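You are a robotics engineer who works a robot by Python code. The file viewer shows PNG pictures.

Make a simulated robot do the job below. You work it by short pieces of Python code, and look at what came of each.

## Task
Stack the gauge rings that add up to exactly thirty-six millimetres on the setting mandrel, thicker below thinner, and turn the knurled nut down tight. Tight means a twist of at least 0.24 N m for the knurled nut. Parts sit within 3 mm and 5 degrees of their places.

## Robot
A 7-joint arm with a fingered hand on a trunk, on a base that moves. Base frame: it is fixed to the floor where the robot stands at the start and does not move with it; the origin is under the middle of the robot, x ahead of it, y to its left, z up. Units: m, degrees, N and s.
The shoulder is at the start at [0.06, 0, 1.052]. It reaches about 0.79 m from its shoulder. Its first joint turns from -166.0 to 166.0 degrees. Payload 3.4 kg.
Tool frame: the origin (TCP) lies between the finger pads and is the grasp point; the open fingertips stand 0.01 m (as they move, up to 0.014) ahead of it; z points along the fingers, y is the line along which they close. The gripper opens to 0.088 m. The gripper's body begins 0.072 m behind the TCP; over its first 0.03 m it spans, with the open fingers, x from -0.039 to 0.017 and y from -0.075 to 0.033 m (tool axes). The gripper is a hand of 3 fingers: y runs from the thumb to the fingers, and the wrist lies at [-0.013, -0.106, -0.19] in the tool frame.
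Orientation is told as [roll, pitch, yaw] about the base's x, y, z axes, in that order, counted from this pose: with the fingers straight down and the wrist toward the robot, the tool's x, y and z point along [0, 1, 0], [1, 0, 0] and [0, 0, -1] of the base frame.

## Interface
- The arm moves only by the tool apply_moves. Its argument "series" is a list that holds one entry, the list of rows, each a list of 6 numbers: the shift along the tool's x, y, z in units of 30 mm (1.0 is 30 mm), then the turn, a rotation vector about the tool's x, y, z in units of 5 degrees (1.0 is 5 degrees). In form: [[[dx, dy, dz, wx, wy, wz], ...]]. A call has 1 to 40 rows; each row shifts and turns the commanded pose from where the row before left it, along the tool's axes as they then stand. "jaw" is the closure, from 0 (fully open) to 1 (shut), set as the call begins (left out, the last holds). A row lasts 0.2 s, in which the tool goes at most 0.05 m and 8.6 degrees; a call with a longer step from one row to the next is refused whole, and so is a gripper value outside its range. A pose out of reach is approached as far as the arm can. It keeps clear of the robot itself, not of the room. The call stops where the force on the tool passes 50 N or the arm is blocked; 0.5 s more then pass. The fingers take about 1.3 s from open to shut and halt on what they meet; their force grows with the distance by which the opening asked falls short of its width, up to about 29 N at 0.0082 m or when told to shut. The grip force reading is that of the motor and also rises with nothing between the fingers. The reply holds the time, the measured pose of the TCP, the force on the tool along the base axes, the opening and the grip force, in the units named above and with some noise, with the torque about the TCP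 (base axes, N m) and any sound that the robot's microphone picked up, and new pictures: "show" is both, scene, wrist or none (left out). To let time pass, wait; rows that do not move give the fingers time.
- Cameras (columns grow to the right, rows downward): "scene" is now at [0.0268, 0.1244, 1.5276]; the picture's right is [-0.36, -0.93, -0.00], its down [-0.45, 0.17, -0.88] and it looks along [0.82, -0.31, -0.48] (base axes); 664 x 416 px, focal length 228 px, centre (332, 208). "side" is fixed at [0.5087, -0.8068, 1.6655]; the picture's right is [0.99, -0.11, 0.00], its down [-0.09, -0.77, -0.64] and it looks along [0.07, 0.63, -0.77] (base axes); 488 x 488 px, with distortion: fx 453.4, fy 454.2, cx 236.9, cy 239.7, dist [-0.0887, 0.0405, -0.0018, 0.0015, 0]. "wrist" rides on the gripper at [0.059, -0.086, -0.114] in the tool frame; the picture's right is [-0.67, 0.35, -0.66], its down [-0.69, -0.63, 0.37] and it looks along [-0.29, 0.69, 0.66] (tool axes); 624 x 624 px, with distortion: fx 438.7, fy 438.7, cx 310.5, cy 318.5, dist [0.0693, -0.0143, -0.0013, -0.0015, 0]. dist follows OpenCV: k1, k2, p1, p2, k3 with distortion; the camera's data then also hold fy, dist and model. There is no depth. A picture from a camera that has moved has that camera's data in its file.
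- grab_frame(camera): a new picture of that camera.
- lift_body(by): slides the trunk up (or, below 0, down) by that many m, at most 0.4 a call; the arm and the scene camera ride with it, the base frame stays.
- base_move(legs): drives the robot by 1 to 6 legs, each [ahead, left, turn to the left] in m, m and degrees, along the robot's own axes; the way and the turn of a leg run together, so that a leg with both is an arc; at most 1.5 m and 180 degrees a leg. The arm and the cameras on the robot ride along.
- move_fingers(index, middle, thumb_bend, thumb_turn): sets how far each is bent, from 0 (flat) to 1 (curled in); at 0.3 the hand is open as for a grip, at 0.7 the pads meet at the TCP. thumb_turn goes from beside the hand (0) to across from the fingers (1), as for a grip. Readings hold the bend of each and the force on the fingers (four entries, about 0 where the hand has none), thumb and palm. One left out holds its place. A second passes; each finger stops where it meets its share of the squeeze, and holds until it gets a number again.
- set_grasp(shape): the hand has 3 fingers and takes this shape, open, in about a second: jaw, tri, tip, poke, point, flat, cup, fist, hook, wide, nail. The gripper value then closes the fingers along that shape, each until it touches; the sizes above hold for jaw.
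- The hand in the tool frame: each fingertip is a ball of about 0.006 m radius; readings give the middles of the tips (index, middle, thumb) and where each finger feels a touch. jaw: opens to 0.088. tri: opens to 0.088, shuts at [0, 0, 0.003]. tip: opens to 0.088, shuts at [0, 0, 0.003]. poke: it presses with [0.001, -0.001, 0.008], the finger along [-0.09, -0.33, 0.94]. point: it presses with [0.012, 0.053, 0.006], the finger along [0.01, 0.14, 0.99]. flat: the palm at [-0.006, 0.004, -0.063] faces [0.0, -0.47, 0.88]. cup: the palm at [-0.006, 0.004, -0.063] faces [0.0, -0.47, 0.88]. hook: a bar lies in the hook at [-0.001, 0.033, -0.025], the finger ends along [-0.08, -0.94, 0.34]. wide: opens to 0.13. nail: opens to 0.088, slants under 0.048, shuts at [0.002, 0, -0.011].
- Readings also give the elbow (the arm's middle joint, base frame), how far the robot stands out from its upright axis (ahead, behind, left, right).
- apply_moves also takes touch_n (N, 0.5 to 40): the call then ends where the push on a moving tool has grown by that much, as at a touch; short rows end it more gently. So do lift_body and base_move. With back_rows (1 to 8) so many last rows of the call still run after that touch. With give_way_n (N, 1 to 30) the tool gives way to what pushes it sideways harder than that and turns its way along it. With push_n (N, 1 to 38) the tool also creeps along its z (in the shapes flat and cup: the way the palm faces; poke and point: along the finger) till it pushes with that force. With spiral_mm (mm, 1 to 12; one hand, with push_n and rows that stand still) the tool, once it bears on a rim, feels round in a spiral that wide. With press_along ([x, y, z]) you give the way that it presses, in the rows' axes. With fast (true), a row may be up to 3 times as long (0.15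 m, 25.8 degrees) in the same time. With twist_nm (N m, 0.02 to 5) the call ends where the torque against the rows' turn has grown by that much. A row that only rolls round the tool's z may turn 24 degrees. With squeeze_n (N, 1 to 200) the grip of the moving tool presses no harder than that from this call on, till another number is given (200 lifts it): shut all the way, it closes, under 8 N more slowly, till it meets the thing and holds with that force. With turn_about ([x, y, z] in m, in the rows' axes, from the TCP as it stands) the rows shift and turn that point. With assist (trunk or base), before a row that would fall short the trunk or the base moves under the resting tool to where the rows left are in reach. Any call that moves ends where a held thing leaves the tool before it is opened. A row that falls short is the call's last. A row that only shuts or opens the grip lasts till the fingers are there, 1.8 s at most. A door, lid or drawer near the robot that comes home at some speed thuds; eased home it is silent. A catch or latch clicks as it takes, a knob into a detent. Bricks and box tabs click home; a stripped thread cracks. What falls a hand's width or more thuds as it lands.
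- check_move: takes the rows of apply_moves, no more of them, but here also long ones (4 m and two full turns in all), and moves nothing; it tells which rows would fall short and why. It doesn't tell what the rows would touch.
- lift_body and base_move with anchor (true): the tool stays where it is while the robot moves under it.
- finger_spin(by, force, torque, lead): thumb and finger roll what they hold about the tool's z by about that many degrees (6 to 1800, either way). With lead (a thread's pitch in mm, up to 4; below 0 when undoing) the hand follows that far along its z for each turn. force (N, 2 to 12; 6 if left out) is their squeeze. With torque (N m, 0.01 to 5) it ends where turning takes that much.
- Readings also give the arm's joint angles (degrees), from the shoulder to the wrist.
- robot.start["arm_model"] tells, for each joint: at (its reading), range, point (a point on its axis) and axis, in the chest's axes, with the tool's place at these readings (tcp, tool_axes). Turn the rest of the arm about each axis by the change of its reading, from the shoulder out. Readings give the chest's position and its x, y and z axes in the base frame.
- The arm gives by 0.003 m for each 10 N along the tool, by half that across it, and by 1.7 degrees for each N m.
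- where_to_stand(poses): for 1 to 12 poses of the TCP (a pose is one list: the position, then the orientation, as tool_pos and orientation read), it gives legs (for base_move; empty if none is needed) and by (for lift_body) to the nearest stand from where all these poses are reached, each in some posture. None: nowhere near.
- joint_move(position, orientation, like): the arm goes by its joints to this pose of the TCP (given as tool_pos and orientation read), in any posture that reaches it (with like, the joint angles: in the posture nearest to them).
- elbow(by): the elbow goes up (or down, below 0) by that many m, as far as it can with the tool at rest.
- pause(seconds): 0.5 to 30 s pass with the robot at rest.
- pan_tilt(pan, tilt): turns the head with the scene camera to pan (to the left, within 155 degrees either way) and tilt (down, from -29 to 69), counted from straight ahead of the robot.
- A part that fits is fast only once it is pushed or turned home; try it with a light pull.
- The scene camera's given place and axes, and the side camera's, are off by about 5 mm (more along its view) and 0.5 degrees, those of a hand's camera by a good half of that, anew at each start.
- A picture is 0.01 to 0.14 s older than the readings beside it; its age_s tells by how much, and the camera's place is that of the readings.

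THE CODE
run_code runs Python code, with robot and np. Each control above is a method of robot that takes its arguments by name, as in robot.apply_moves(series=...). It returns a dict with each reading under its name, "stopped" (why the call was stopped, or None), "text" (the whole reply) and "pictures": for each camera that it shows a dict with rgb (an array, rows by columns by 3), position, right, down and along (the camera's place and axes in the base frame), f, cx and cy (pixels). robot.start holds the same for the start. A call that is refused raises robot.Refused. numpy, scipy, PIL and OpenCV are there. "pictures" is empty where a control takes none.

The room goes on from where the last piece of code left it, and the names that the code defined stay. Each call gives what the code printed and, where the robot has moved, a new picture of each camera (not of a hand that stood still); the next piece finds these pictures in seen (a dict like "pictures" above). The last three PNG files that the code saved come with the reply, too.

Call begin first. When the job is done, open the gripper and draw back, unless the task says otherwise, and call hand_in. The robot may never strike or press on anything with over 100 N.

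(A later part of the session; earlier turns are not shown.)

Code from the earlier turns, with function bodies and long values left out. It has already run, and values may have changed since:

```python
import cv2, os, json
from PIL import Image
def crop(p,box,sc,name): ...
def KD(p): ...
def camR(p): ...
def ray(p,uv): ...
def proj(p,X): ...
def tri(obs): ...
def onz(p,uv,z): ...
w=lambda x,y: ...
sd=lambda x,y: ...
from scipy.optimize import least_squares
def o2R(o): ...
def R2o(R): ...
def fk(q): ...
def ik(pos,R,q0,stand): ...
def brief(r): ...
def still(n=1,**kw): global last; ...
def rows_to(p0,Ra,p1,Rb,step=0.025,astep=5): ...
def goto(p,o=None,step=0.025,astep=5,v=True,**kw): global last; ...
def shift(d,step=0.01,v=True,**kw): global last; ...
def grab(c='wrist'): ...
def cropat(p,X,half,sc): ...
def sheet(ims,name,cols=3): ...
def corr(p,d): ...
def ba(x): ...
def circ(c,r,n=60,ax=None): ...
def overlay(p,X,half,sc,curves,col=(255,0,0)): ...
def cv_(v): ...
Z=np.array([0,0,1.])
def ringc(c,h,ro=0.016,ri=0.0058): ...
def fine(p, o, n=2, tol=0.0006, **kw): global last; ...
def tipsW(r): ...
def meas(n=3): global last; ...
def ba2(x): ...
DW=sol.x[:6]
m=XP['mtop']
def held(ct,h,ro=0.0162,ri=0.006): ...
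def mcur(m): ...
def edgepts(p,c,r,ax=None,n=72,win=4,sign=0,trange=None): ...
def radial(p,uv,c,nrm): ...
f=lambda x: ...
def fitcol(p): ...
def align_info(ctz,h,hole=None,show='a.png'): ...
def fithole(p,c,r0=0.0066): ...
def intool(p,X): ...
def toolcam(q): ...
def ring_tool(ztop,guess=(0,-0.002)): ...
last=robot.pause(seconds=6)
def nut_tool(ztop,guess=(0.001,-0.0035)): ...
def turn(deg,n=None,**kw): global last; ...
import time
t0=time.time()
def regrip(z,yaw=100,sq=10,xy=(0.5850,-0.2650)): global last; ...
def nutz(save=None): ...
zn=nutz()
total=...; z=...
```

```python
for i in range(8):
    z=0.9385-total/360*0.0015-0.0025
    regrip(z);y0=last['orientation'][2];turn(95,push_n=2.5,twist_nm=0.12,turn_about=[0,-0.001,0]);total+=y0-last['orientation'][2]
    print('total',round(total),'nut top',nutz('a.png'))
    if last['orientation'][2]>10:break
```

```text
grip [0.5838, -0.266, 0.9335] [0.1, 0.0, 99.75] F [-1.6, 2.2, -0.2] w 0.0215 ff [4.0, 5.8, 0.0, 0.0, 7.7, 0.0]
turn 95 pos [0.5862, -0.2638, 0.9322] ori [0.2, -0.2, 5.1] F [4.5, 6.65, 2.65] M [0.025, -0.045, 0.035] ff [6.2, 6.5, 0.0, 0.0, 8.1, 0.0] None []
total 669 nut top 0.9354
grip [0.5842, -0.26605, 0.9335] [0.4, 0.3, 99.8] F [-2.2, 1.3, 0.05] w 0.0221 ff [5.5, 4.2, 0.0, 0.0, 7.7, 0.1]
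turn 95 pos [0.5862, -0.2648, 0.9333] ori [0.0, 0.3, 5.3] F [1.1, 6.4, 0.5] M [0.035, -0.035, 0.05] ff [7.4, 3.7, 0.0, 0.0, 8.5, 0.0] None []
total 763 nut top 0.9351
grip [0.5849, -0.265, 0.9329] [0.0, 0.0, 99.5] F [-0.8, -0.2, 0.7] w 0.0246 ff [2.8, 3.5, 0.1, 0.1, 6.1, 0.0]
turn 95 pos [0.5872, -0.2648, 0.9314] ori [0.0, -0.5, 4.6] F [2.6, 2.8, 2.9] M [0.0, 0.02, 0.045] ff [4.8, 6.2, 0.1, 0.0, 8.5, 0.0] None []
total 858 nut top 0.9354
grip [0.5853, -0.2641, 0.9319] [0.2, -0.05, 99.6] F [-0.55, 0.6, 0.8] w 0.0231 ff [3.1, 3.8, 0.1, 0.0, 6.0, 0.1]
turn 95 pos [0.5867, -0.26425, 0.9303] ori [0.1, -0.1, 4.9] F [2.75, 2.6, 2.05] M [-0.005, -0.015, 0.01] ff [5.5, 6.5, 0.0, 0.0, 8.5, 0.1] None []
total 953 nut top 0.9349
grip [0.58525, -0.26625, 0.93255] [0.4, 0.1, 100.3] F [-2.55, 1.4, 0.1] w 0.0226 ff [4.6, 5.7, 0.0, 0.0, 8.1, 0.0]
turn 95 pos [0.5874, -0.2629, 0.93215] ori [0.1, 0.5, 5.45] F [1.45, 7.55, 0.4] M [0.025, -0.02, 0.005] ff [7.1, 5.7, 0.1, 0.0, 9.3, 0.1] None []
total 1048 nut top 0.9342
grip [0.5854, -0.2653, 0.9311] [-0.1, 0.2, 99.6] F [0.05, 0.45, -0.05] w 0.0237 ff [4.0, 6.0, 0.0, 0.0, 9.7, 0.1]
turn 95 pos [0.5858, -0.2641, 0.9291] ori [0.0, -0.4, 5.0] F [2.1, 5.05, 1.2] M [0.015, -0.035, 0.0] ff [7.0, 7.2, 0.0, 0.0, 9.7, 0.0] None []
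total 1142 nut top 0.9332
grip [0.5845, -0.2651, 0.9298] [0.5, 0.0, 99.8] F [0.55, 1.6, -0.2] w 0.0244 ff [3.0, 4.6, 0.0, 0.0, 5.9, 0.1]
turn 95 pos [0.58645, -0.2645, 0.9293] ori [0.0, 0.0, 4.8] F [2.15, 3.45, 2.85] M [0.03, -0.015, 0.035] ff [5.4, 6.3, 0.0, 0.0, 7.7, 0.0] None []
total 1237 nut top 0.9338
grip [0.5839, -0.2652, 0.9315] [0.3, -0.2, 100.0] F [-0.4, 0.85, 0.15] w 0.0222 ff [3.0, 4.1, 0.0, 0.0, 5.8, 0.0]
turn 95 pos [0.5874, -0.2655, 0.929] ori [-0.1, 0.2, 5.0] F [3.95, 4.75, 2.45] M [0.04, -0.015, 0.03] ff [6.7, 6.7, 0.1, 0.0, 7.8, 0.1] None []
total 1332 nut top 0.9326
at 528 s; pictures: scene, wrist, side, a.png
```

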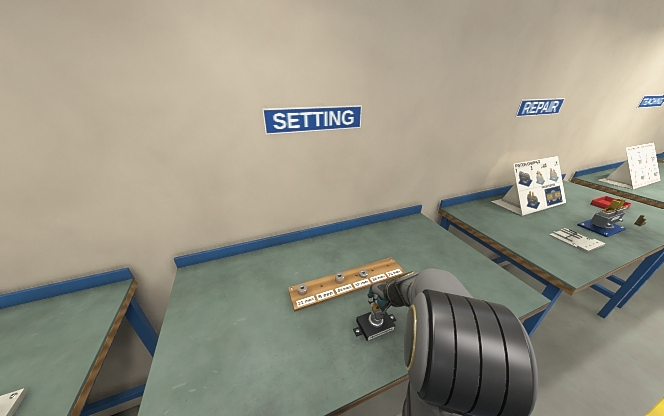

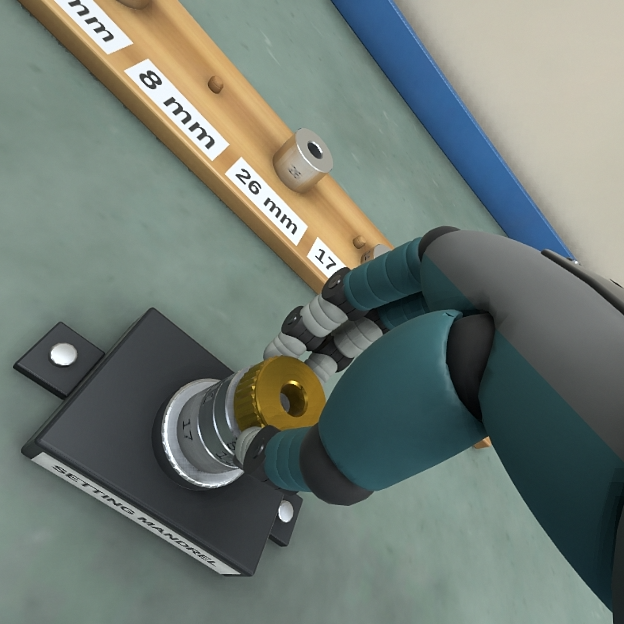

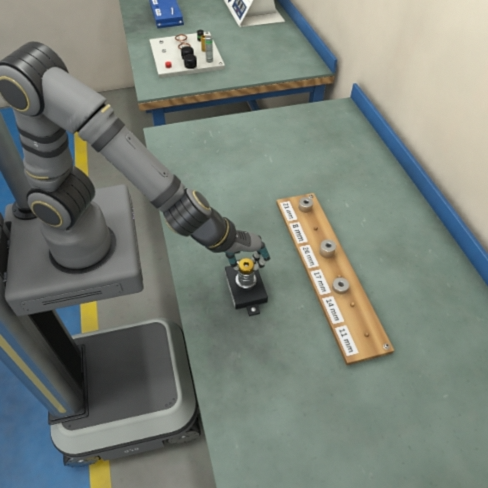

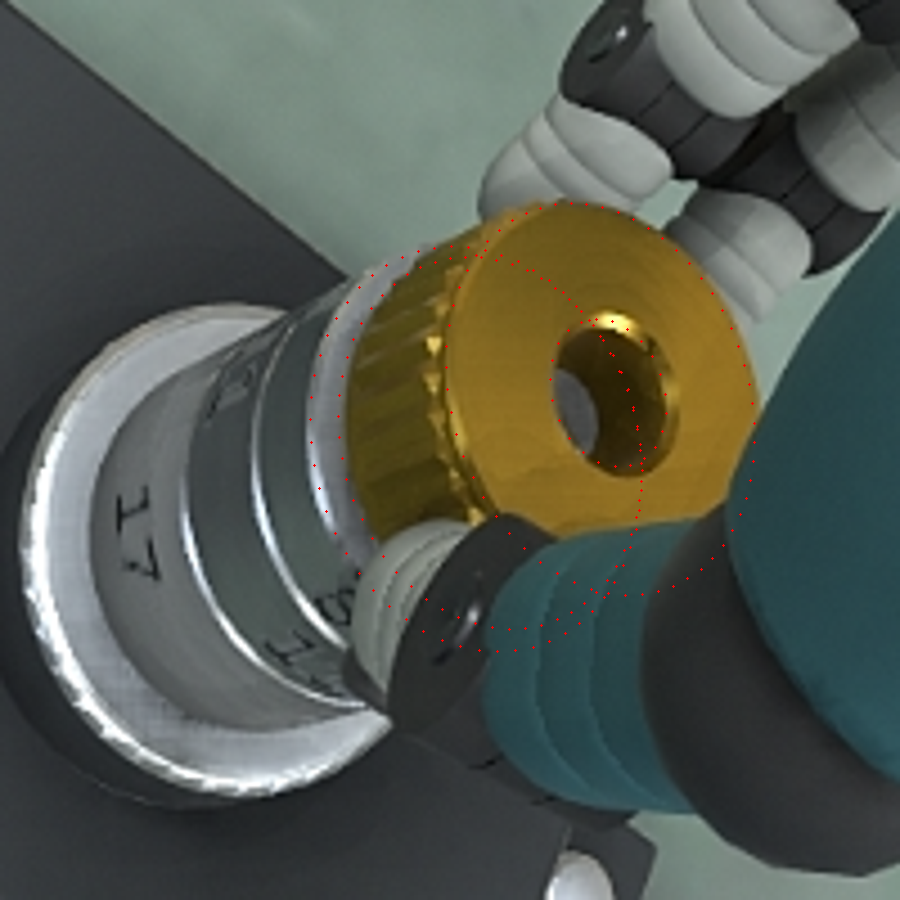

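```python
TA=[-0.001,-0.0009,0]
for i in range(8):
    z=max(0.9385-total/360*0.0015-0.0025,0.9288)
    regrip(z,xy=(0.5852,-0.2647));y0=last['orientation'][2];turn(95,n=24,push_n=2.5,twist_nm=0.12,turn_about=TA);total+=y0-last['orientation'][2]
    print('total',round(total),'nut top',nutz('a.png'))
    if last['orientation'][2]>8 or last['moment'][2]>0.09:break
```

```text
grip [0.58515, -0.26475, 0.92945] [0.1, 0.0, 100.05] F [0.25, -0.2, -0.1] w 0.0237 ff [4.3, 3.5, 0.1, 0.0, 8.4, 0.0]
turn 95 pos [0.5875, -0.2653, 0.9292] ori [0.5, 0.2, 5.0] F [1.1, -0.35, 3.15] M [-0.02, -0.025, -0.01] ff [6.3, 5.5, 0.2, 0.0, 9.3, 0.1] None []
total 1427 nut top 0.9317
grip [0.5838, -0.26405, 0.9296] [-0.1, 0.1, 99.7] F [-0.45, 0.2, -0.1] w 0.0215 ff [4.7, 4.6, 0.1, 0.0, 9.8, 0.0]
turn 95 pos [0.58635, -0.2636, 0.9287] ori [-0.4, -0.35, 4.8] F [3.35, 1.65, 2.4] M [-0.005, 0.005, 0.015] ff [6.6, 6.4, 0.0, 0.1, 9.3, 0.0] None []
total 1522 nut top 0.9317
grip [0.5841, -0.2656, 0.9295] [0.4, -0.2, 99.8] F [-1.0, 0.7, -0.3] w 0.0233 ff [3.6, 3.7, 0.1, 0.0, 6.6, 0.0]
turn 95 pos [0.58735, -0.26305, 0.9285] ori [0.1, -0.2, 5.1] F [0.35, 2.45, 2.3] M [0.015, 0.0, 0.065] ff [4.8, 5.3, 0.0, 0.1, 8.7, 0.0] None []
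total 1617 nut top 0.9311
grip [0.58645, -0.2636, 0.9298] [0.2, 0.05, 99.85] F [-0.9, 1.4, -0.1] w 0.0234 ff [4.4, 3.4, 0.0, 0.0, 6.2, 0.0]
turn 95 pos [0.58865, -0.26345, 0.92925] ori [-0.1, 0.1, 4.8] F [2.35, -0.95, 1.15] M [-0.005, -0.02, 0.02] ff [6.4, 4.8, 0.1, 0.1, 8.4, 0.0] None []
total 1712 nut top 0.9301
grip [0.5851, -0.2648, 0.9288] [0.1, 0.2, 99.9] F [-0.05, -0.55, -0.35] w 0.023 ff [4.6, 4.2, 0.0, 0.0, 9.3, 0.0]
turn 95 pos [0.5863, -0.2634, 0.9276] ori [-0.15, -0.1, 5.15] F [1.95, 0.8, 0.85] M [0.015, 0.01, 0.02] ff [5.3, 5.8, 0.0, 0.0, 8.6, 0.0] None []
total 1807 nut top 0.9307
grip [0.5854, -0.2647, 0.9282] [0.2, 0.1, 99.7] F [-0.6, 0.9, 0.1] w 0.0229 ff [2.9, 4.2, 0.0, 0.1, 6.7, 0.0]
turn 95 pos [0.58605, -0.2642, 0.9293] ori [0.1, -0.1, 51.6] F [-1.55, 0.4, 0.8] M [0.03, 0.01, 0.105] ff [4.4, 5.9, 0.1, 0.1, 9.7, 0.0] stopped in row 13: the torque grew by the amount asked; the commanded pose is now the measured one ['stopped in row 13: the torque grew by the amount asked; the commanded pose is now the measured one']
total 1855 nut top 0.9305
at 620 s; pictures: scene, wrist, side, a.png
```

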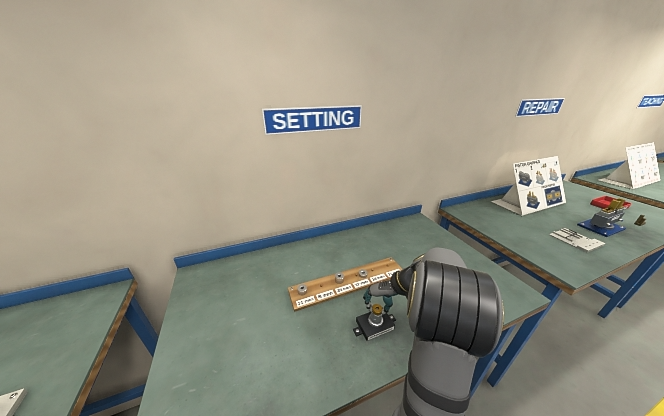

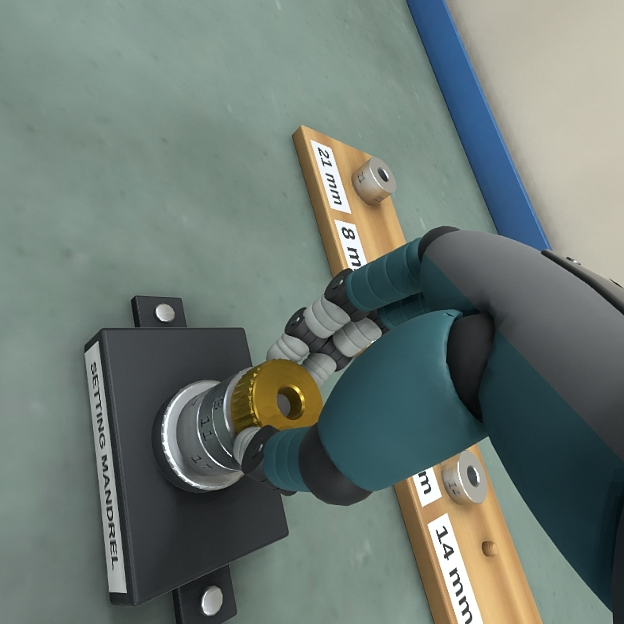

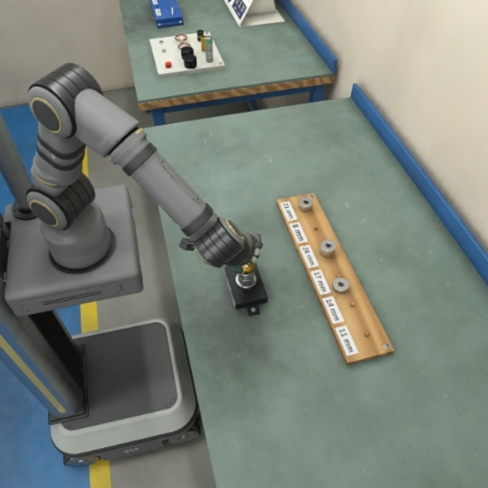

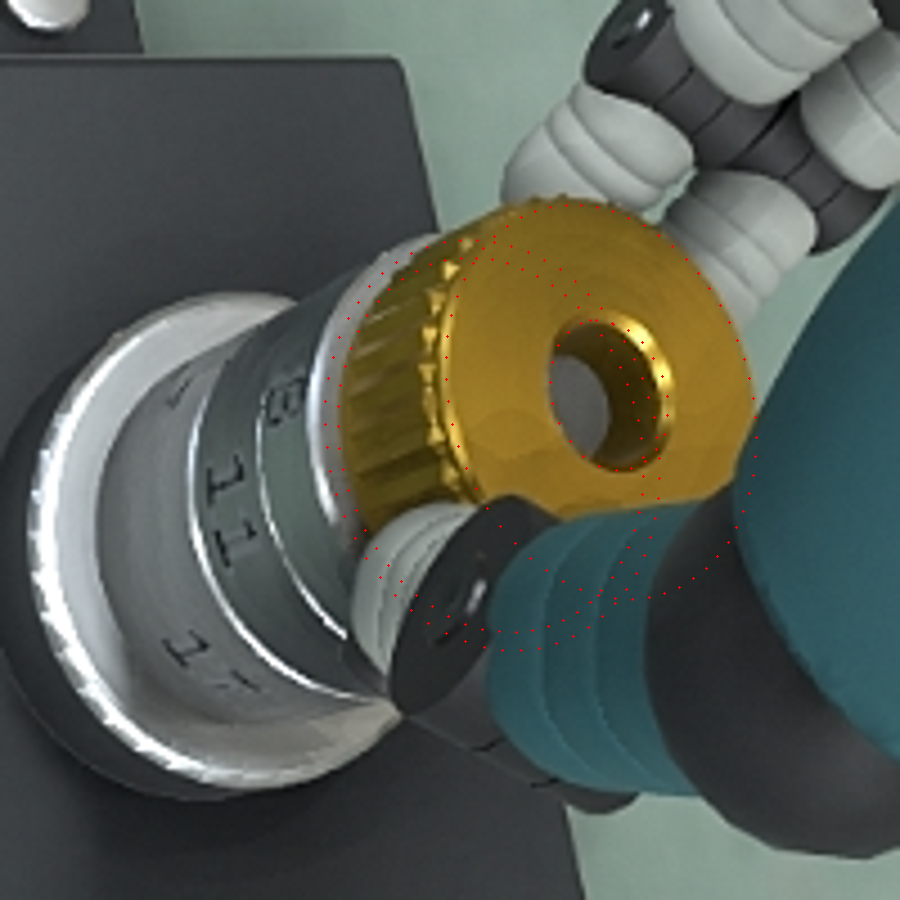

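```python
still(3,jaw=0.53);meas(1);goto([0.5855,-0.2647,0.9275],[0,0,80],v=False);meas(10);M0=np.array(last['moment']);print('baseline',M0,last['tool_pos'],last['wrist_force'])
still(6,jaw=1.0,squeeze_n=24);meas(4);print(last['tool_pos'],last['wrist_force'],last['moment'],last['finger forces'],last['touch'],last['grip_force'])
def snap():return Image.fromarray(grab()['rgb']).crop((180,330,340,490)).resize((480,480),Image.BICUBIC)
ims=[snap()]
for i in range(14):
    r=robot.apply_moves(series=[[[0,0,0,0,0,0.2]]*2],turn_about=TA,twist_nm=0.2);meas(6)
    mz=last['moment'][2]-M0[2];print(i,'yaw',round(last['orientation'][2],1),'Mz',round(mz,3),'F',np.round(last['wrist_force'],1),last['finger forces'],r['stopped'],[k for k in r if 'sound' in k])
    if i%3==2:ims.append(snap())
    if mz>0.33:break
ims.append(snap());sheet(ims,'a.png')
```

```text
baseline [-0.003  0.001 -0.008] [0.58505, -0.2642, 0.9262] [0.2, 0.09, 0.04]
[0.584, -0.265, 0.9281] [-1.875, -0.975, 2.4] [0.1775, -0.05, 0.015] [9.3, 12.9, 0.0, 0.0, 21.4, 0.0] [[0.0068, 0.012, 0.0053], [-0.004, 0.0136, 0.0087], [0.0004, -0.0147, 0.002]] 24.3
0 yaw 78.1 Mz 0.056 F [-2.8 -1.2  0.2] [12.2, 12.0, 0.1, 0.0, 22.0, 0.0] None []
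1 yaw 76.0 Mz 0.121 F [-2.2 -0.2  0.4] [11.7, 12.8, 0.0, 0.1, 21.7, 0.1] None []
2 yaw 74.1 Mz 0.128 F [-1.6 -0.   0.2] [11.9, 13.5, 0.1, 0.1, 21.4, 0.0] None []
3 yaw 72.2 Mz 0.16 F [-2.1  0.6 -0.1] [10.0, 13.8, 0.1, 0.1, 20.9, 0.0] None []
4 yaw 70.3 Mz 0.145 F [-2.1  0.1 -0.2] [7.7, 12.1, 0.0, 0.0, 21.1, 0.0] None []
5 yaw 68.2 Mz 0.143 F [-4.2  1.2  2.6] [10.7, 12.7, 0.0, 0.0, 21.2, 0.0] None []
6 yaw 66.1 Mz 0.151 F [-0.7 -0.2  2.6] [14.8, 14.4, 0.0, 0.1, 24.4, 0.1] None []
7 yaw 64.0 Mz 0.166 F [-4.2 -1.7  1.7] [9.4, 10.8, 0.0, 0.0, 24.3, 0.1] None []
8 yaw 62.1 Mz 0.013 F [-4.2 12.8  0.2] [0.0, 8.6, 0.0, 0.0, 14.1, 0.1] None []
9 yaw 60.4 Mz 0.025 F [-3.7 11.3  0.1] [0.0, 9.2, 0.1, 0.0, 16.6, 0.0] None []
10 yaw 58.5 Mz 0.06 F [-3.5 11.4  0.1] [0.1, 9.6, 0.0, 0.0, 14.5, 0.1] None []
11 yaw 56.1 Mz 0.096 F [-4.4 11.1  0.2] [0.1, 8.9, 0.0, 0.1, 0.1, 0.0] None []
12 yaw 54.3 Mz 0.128 F [-3.9 11.2 -0. ] [0.0, 9.6, 0.0, 0.1, 0.0, 0.0] None []
13 yaw 52.3 Mz 0.135 F [-5.8 12.5  0.1] [0.0, 9.0, 0.0, 0.0, 15.2, 0.1] None []
at 687 s; pictures: scene, wrist, side, a.png
```

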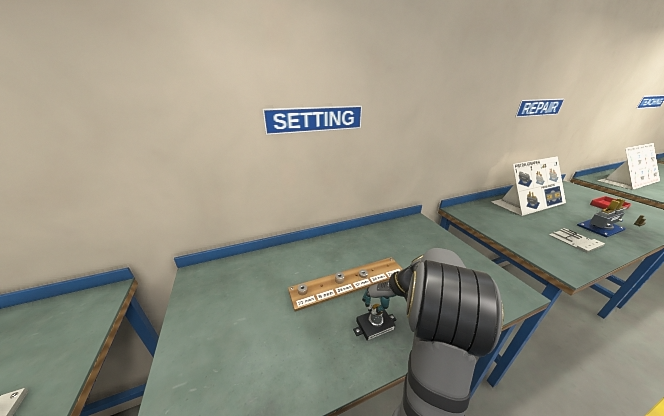

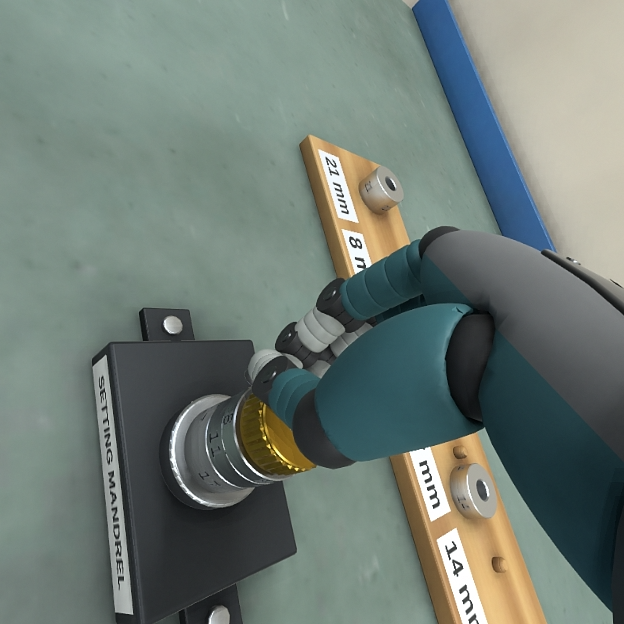

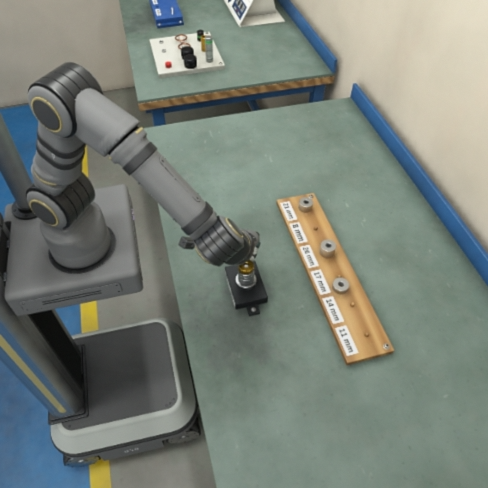

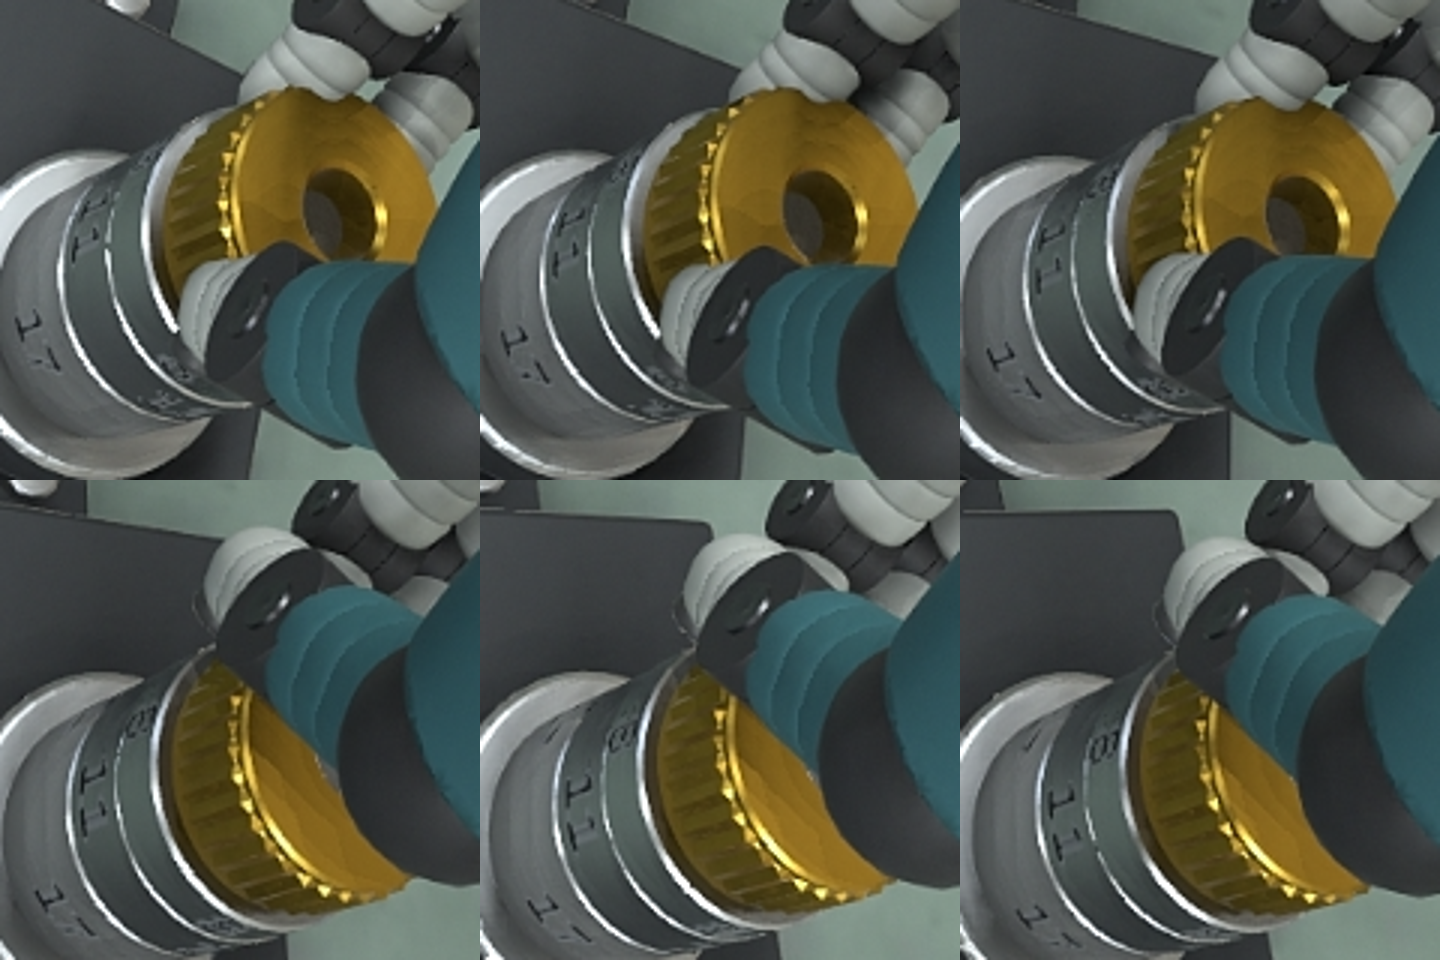

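```python
print(last['text'])
shift([-0.001,0.003,0.003],step=0.002);shift([0,0.001,0.018],step=0.003)
still(6,jaw=0.45);brief(last);meas(1);goto([0.578,-0.28,0.96],[0,0,50]);meas(1)
p=corr(grab(),DW);overlay(p,m-Z*.015,80,6,[]).save('a.png')
```

```text
clock: 686.5
tool_pos: [0.5837, -0.2578, 0.9257]
orientation: [0.3, -0.1, 52.3]
wrist_force: [-6.4, 12.8, 0.4]
mean force: [-6.11, 12.49, 0.2]
moment: [0.04, -0.07, 0.1]
width: 0.0113
grip_force: 23.9
shape: tri
bend: [0.71, 0.65, 0.68, 0.95]
finger forces: [0.0, 9.0, 0.0, 0.0, 15.2, 0.1]
fingertips: [[0.0068, 0.0061, 0.0011], [-0.0071, 0.0122, 0.0025], [0.0121, 0.0022, -0.0047]]
touch: [-, [-0.0082, 0.0102, 0.0066], [0.0092, 0.0014, -0.0019]]
joint angles: [38.8, 15.5, -3.7, 115.6, 47.0, 57.5, -116.0]
elbow: [0.3195, -0.2055, 1.2961]
trunk travel left (down, up): [-0.525, 0.065]
robot x, y, heading: [0.1745, -0.1574, 7.5]
stands out: [0.433, 0.271, 0.264, 0.292]
chest position: [0.1737, -0.1569, 1.0525]
chest axes: [[0.9907, 0.1359, 0.001], [-0.1359, 0.9907, -0.0018], [-0.0012, 0.0017, 1.0]]
head pan, tilt: [-21.0, 28.8]
t 687.3 pos [0.5835, -0.2574, 0.926] ori [0.3, 0.1, 52.0] F [-2.6, 7.9, -5.7] M [-0.01, -0.01, 0.04] w 0.0114 g 23.8 stop None
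t 688.6 pos [0.5879, -0.2557, 0.9387] ori [0.3, -0.1, 52.1] F [4.8, 6.2, 0.3] M [0.03, -0.02, 0.0] w 0.0067 g 24.1 stop stopped in row 5: the held thing left the tool; the commanded pose is now the measured one
t 691.4 pos [0.5861, -0.2577, 0.9387] ori [0.3, -0.2, 52.1] F [0.1, 0.6, -0.7] M [0.01, -0.01, 0.0] w 0.0487 g 0.1 stop None
t 692.8 pos [0.5778, -0.2803, 0.9614] ori [-0.1, 0.4, 50.0] F [0.3, 0.4, 0.4] M [0.0, 0.02, 0.02] w 0.0487 g 0.0 stop None
at 693 s; pictures: scene, wrist, side, a.png
```

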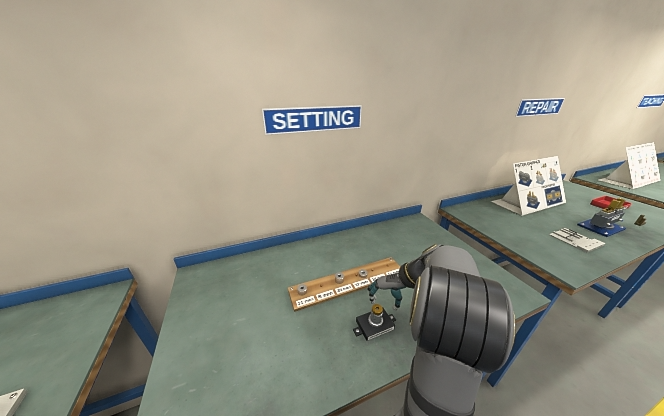

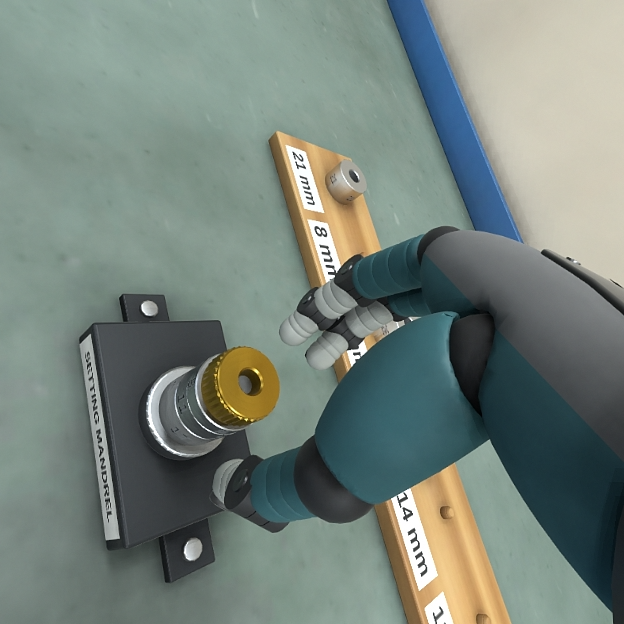

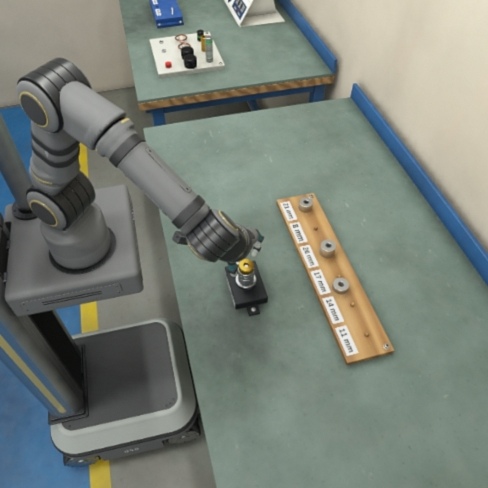

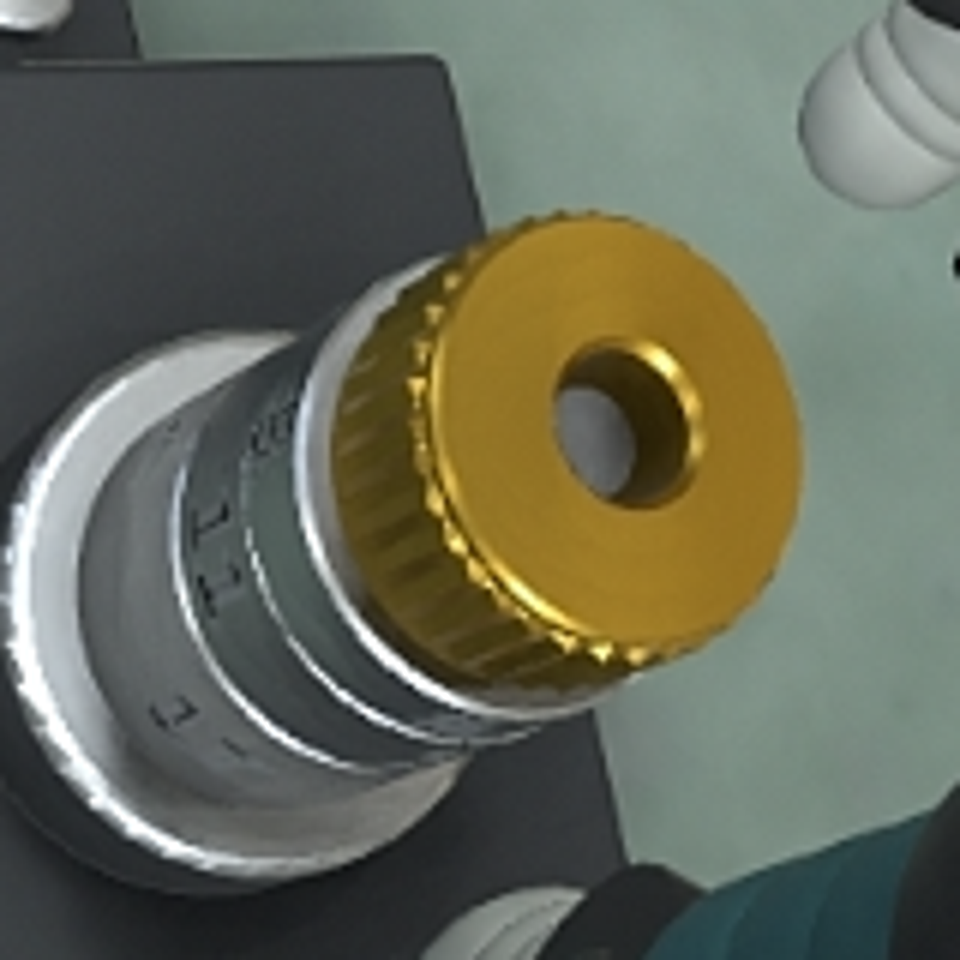

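```python
goto([0.5852,-0.2647,0.95],[0,0,75],v=False);still(2,jaw=0.53);meas(1);goto([0.5852,-0.2647,0.9298],[0,0,75],step=0.003);meas(2)
def st_():print('tcp',np.round(last['tool_pos'],4),'yaw',round(last['orientation'][2],1),'F',np.round(last['wrist_force'],1),'M',np.round(last['moment'],3),'ff',last['finger forces'],'w',last['width'],'\n   tips',last['fingertips'],'touch',last.get('touch'),last['bend'])
st_()
X,t=nut_tool(0.931)
for sq in(8,13,18):
    still(5,jaw=1.0,squeeze_n=sq);meas(3);st_()
snap().save('a.png')
```

```text
t 698.4 pos [0.5855, -0.2646, 0.9292] ori [0.3, -0.1, 75.3] F [-0.5, -0.2, 0.5] M [-0.01, -0.01, -0.02] w 0.0404 g 0.2 stop None
tcp [ 0.5855 -0.2646  0.9292] yaw 75.3 F [ 0.2  0.2 -0.8] M [-0.01 -0.02 -0.01] ff [0.0, 0.1, 0.1, 0.1, 0.1, 0.1] w 0.0404 
   tips [[0.0064, 0.0272, 0.0027], [-0.0068, 0.0256, 0.0047], [-0.001, -0.0276, 0.0017]] touch None [0.51, 0.51, 0.5, 1.0]
tcp [0.5855, -0.2646, 0.9293] [0.3, -0.1, 75.3] F [-0.1, 0.4, -0.5] nut in tool [ 0.1 -3.2 -1.7] 5.4
tcp [ 0.5856 -0.2641  0.9291] yaw 75.3 F [ 0.1  2.1 -0.6] M [-0.01  -0.01  -0.017] ff [2.4, 5.1, 0.0, 0.0, 5.4, 0.1] w 0.0232 
   tips [[0.0066, 0.0165, 0.0026], [-0.0073, 0.0167, 0.0042], [0.0, -0.0205, 0.0032]] touch [[0.0058, 0.012, 0.003], [-0.0061, 0.013, 0.0039], [-0.0016, -0.0162, 0.0033]] [0.61, 0.6, 0.58, 1.0]
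tcp [ 0.5854 -0.2643  0.9291] yaw 75.3 F [-0.3  1.1  0.4] M [ 0.043 -0.007  0.017] ff [3.2, 6.3, 0.0, 0.0, 8.2, 0.1] w 0.0222 
   tips [[0.0066, 0.0165, 0.0026], [-0.0068, 0.0156, 0.004], [-0.0001, -0.02, 0.0012]] touch [[0.0046, 0.012, 0.0032], [-0.0056, 0.0132, 0.0039], [-0.0012, -0.0155, 0.0021]] [0.61, 0.6, 0.58, 1.0]
tcp [ 0.5851 -0.2643  0.9291] yaw 75.4 F [-1.4  0.7  0.3] M [ 0.037 -0.033  0.013] ff [4.6, 7.7, 0.0, 0.0, 11.6, 0.0] w 0.0208 
   tips [[0.0075, 0.0145, 0.003], [-0.0081, 0.0154, 0.0034], [-0.0003, -0.0191, 0.002]] touch [[0.0053, 0.0122, 0.0037], [-0.0072, 0.0135, 0.0037], [-0.0004, -0.0154, 0.0027]] [0.61, 0.6, 0.58, 1.0]
at 708 s; pictures: scene, wrist, side, a.png
```

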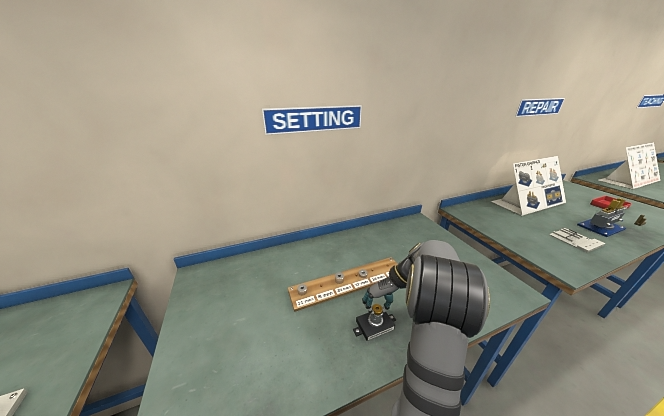

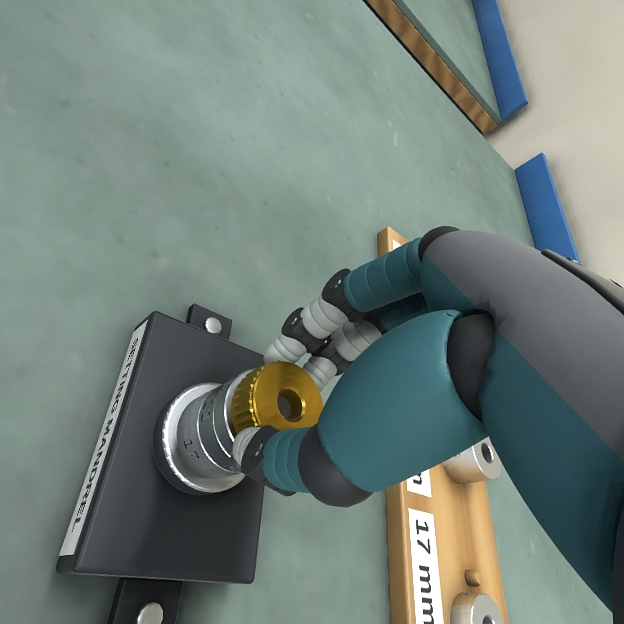

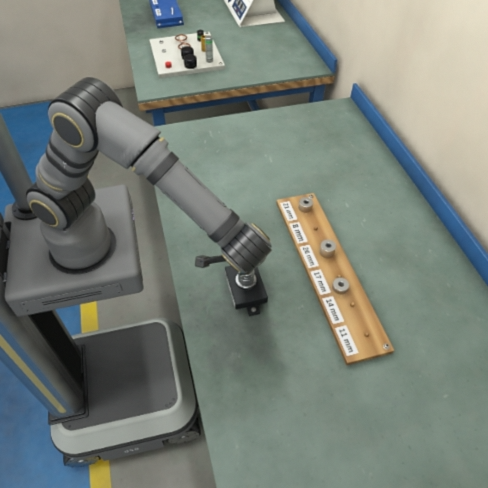

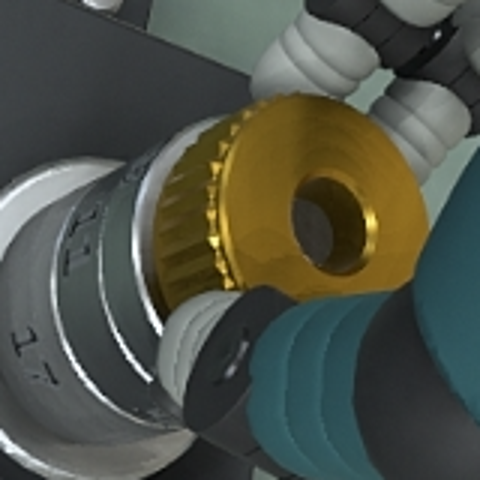

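```python
def strip(p=None):
    p=p or corr(grab(),DW);cc,_=fitcol(p)
    th=np.radians(np.arange(110,300,0.2));zs=np.arange(0.932,0.909,-0.0002)
    P=np.array([[cc[0]+0.015*np.cos(a),cc[1]+0.015*np.sin(a),z] for z in zs for a in th])
    uv=proj(p,P).reshape(len(zs),len(th),2).astype(np.float32)
    return Image.fromarray(cv2.remap(p['rgb'],uv[...,0],uv[...,1],cv2.INTER_CUBIC))
def tighten(nmax,target=0.33,step=2,piv=(-0.0005,-0.001,0)):
    global last
    ims=[strip()];hist=[]
    for i in range(nmax):
        r=robot.apply_moves(series=[[[0,0,0,0,0,step/10]]*2],turn_about=list(piv),twist_nm=0.2);meas(3);st_();ims.append(strip())
        if r['stopped']:print(r['stopped'])
        if 'sound' in r['text']:print(r['text'])
        mz=last['moment'][2];hist.append(mz)
        if mz>target or abs(last['fingertips'][2][0])>0.004 or np.hypot(*last['wrist_force'][:2])>7 or last['width']<0.016:break
    sheet(ims,'a.png',1)
tighten(7)
```

```text
tcp [ 0.5852 -0.2641  0.9293] yaw 73.4 F [-2.6  1.7  0.1] M [0.023 0.    0.   ] ff [7.9, 9.6, 0.0, 0.0, 15.8, 0.0] w 0.0202 
   tips [[0.008, 0.0148, 0.0025], [-0.0076, 0.0159, 0.0035], [-0.0003, -0.0191, 0.002]] touch [[0.0056, 0.0125, 0.003], [-0.0059, 0.0127, 0.0036], [-0.0012, -0.0164, 0.0022]] [0.62, 0.6, 0.58, 1.0]
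tcp [ 0.5852 -0.2641  0.9292] yaw 71.3 F [-2.7  1.3  0.1] M [ 0.017 -0.01   0.06 ] ff [7.7, 9.7, 0.0, 0.0, 15.6, 0.0] w 0.0199 
   tips [[0.008, 0.0148, 0.0025], [-0.0076, 0.0159, 0.0035], [0.0, -0.0191, 0.0025]] touch [[0.0063, 0.0125, 0.0033], [-0.0066, 0.0133, 0.0042], [-0.0003, -0.0164, 0.0023]] [0.62, 0.6, 0.59, 1.0]
tcp [ 0.5856 -0.2641  0.929 ] yaw 69.3 F [-2.4  0.9  0.2] M [-0.007 -0.003  0.083] ff [7.9, 8.9, 0.0, 0.1, 15.3, 0.0] w 0.0199 
   tips [[0.008, 0.0148, 0.0025], [-0.0076, 0.0159, 0.0035], [0.0, -0.0191, 0.0025]] touch [[0.0074, 0.0114, 0.0034], [-0.006, 0.0135, 0.0037], [-0.0007, -0.0156, 0.0026]] [0.62, 0.6, 0.58, 1.0]
tcp [ 0.5853 -0.2642  0.9287] yaw 67.6 F [-2.6  1.4 -0.2] M [ 0.013 -0.003  0.153] ff [7.4, 9.1, 0.0, 0.0, 14.7, 0.0] w 0.0198 
   tips [[0.008, 0.0148, 0.0025], [-0.0076, 0.0159, 0.0035], [0.0, -0.0191, 0.0025]] touch [[0.006, 0.0101, 0.0024], [-0.0062, 0.0133, 0.0036], [0.0001, -0.0161, 0.0019]] [0.62, 0.6, 0.58, 1.0]
tcp [ 0.5852 -0.2641  0.9285] yaw 65.8 F [-3.2  1.3  0.1] M [-0.013  0.02   0.18 ] ff [7.4, 9.4, 0.0, 0.0, 15.0, 0.0] w 0.0198 
   tips [[0.0083, 0.0142, 0.0032], [-0.0076, 0.0159, 0.0035], [0.0008, -0.0194, 0.0019]] touch [[0.0064, 0.0105, 0.0031], [-0.0062, 0.0128, 0.0035], [-0.0003, -0.0155, 0.0015]] [0.63, 0.6, 0.58, 1.0]
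tcp [ 0.5849 -0.2637  0.9285] yaw 63.7 F [-3.5 -0.1  0.4] M [0.003 0.02  0.187] ff [7.1, 9.1, 0.1, 0.1, 16.1, 0.0] w 0.0196 
   tips [[0.0083, 0.0142, 0.0032], [-0.0076, 0.0159, 0.0035], [0.0008, -0.0194, 0.0019]] touch [[0.0067, 0.0108, 0.0034], [-0.0063, 0.0126, 0.0044], [-0.0002, -0.0166, 0.0022]] [0.63, 0.6, 0.58, 1.0]
tcp [ 0.585  -0.2638  0.9286] yaw 61.4 F [-4.5  1.3  0. ] M [-0.01   0.     0.183] ff [8.4, 10.8, 0.1, 0.0, 17.4, 0.0] w 0.0192 
   tips [[0.007, 0.0143, 0.0031], [-0.0068, 0.0171, 0.0038], [0.0013, -0.0192, 0.0018]] touch [[0.0051, 0.0112, 0.0025], [-0.006, 0.014, 0.0038], [-0.0008, -0.0165, 0.0014]] [0.63, 0.6, 0.58, 1.0]
at 724 s; pictures: scene, wrist, side, a.png
```

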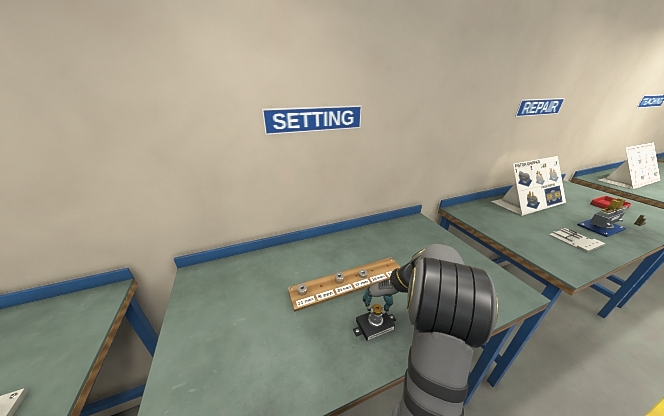

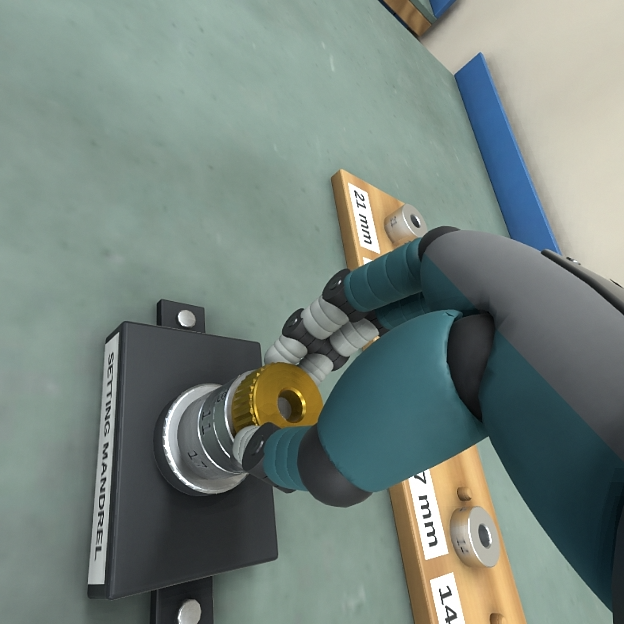

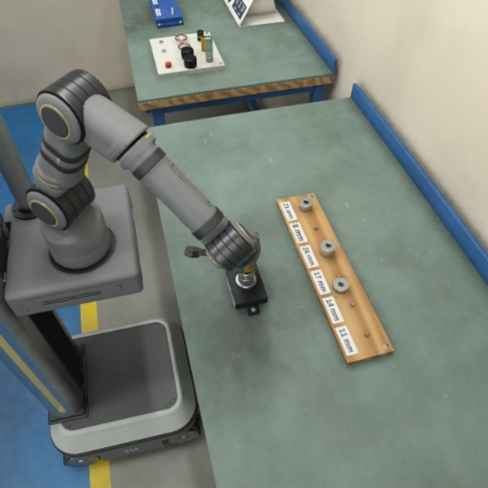

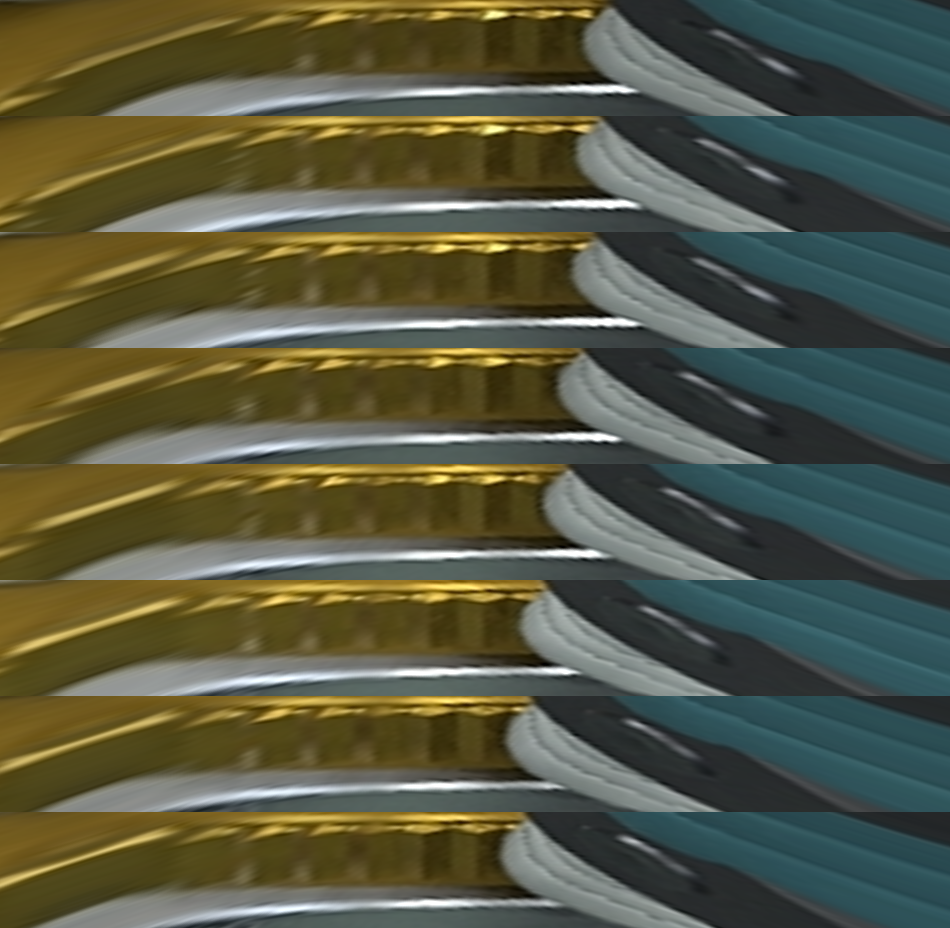

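```python
still(4,jaw=0.53);meas(1);goto([0.5848,-0.2642,0.9293],[0,0,80],step=0.003);meas(2);st_()
still(8,jaw=1.0,squeeze_n=200);meas(3);st_();print(last['grip_force'])
still(5);meas(3);st_();print(last['grip_force'])
snap().save('a.png')
```

```text
t 728.3 pos [0.5847, -0.2639, 0.93] ori [-0.3, 0.0, 79.7] F [-0.6, -0.7, 0.5] M [-0.01, 0.01, 0.03] w 0.0415 g 0.0 stop None
tcp [ 0.5843 -0.264   0.9297] yaw 79.6 F [-0.2 -0.4 -0.5] M [-0.01 -0.03  0.  ] ff [0.0, 0.1, 0.0, 0.1, 0.1, 0.1] w 0.0415 
   tips [[0.0075, 0.0255, 0.003], [-0.0064, 0.0276, 0.0034], [0.0, -0.0267, 0.0024]] touch None [0.52, 0.51, 0.51, 1.0]
tcp [ 0.5823 -0.2637  0.9308] yaw 79.7 F [-5.6 -0.1  0.5] M [ 0.023  0.02  -0.013] ff [13.4, 16.0, 0.0, 0.1, 27.1, 0.0] w 0.0175 
   tips [[0.0082, 0.0119, 0.003], [-0.0094, 0.0156, 0.0029], [0.0009, -0.0178, 0.0025]] touch [[0.006, 0.0107, 0.0023], [-0.0086, 0.0135, 0.0025], [-0.0005, -0.0154, 0.0019]] [0.64, 0.61, 0.58, 1.0]
28.4
tcp [ 0.5795 -0.2637  0.9295] yaw 79.7 F [-13.3   1.5   0.1] M [0.047 0.04  0.057] ff [10.1, 16.6, 0.1, 0.0, 25.3, 0.0] w 0.0164 
   tips [[0.0073, 0.0092, 0.0022], [-0.0092, 0.0174, 0.0036], [-0.0014, -0.0158, 0.0029]] touch [[0.0036, 0.0081, 0.0017], [-0.0095, 0.0138, 0.0036], [-0.0014, -0.0149, 0.0023]] [0.68, 0.6, 0.6, 1.0]
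29.2
at 736 s; pictures: scene, wrist, side, a.png
```

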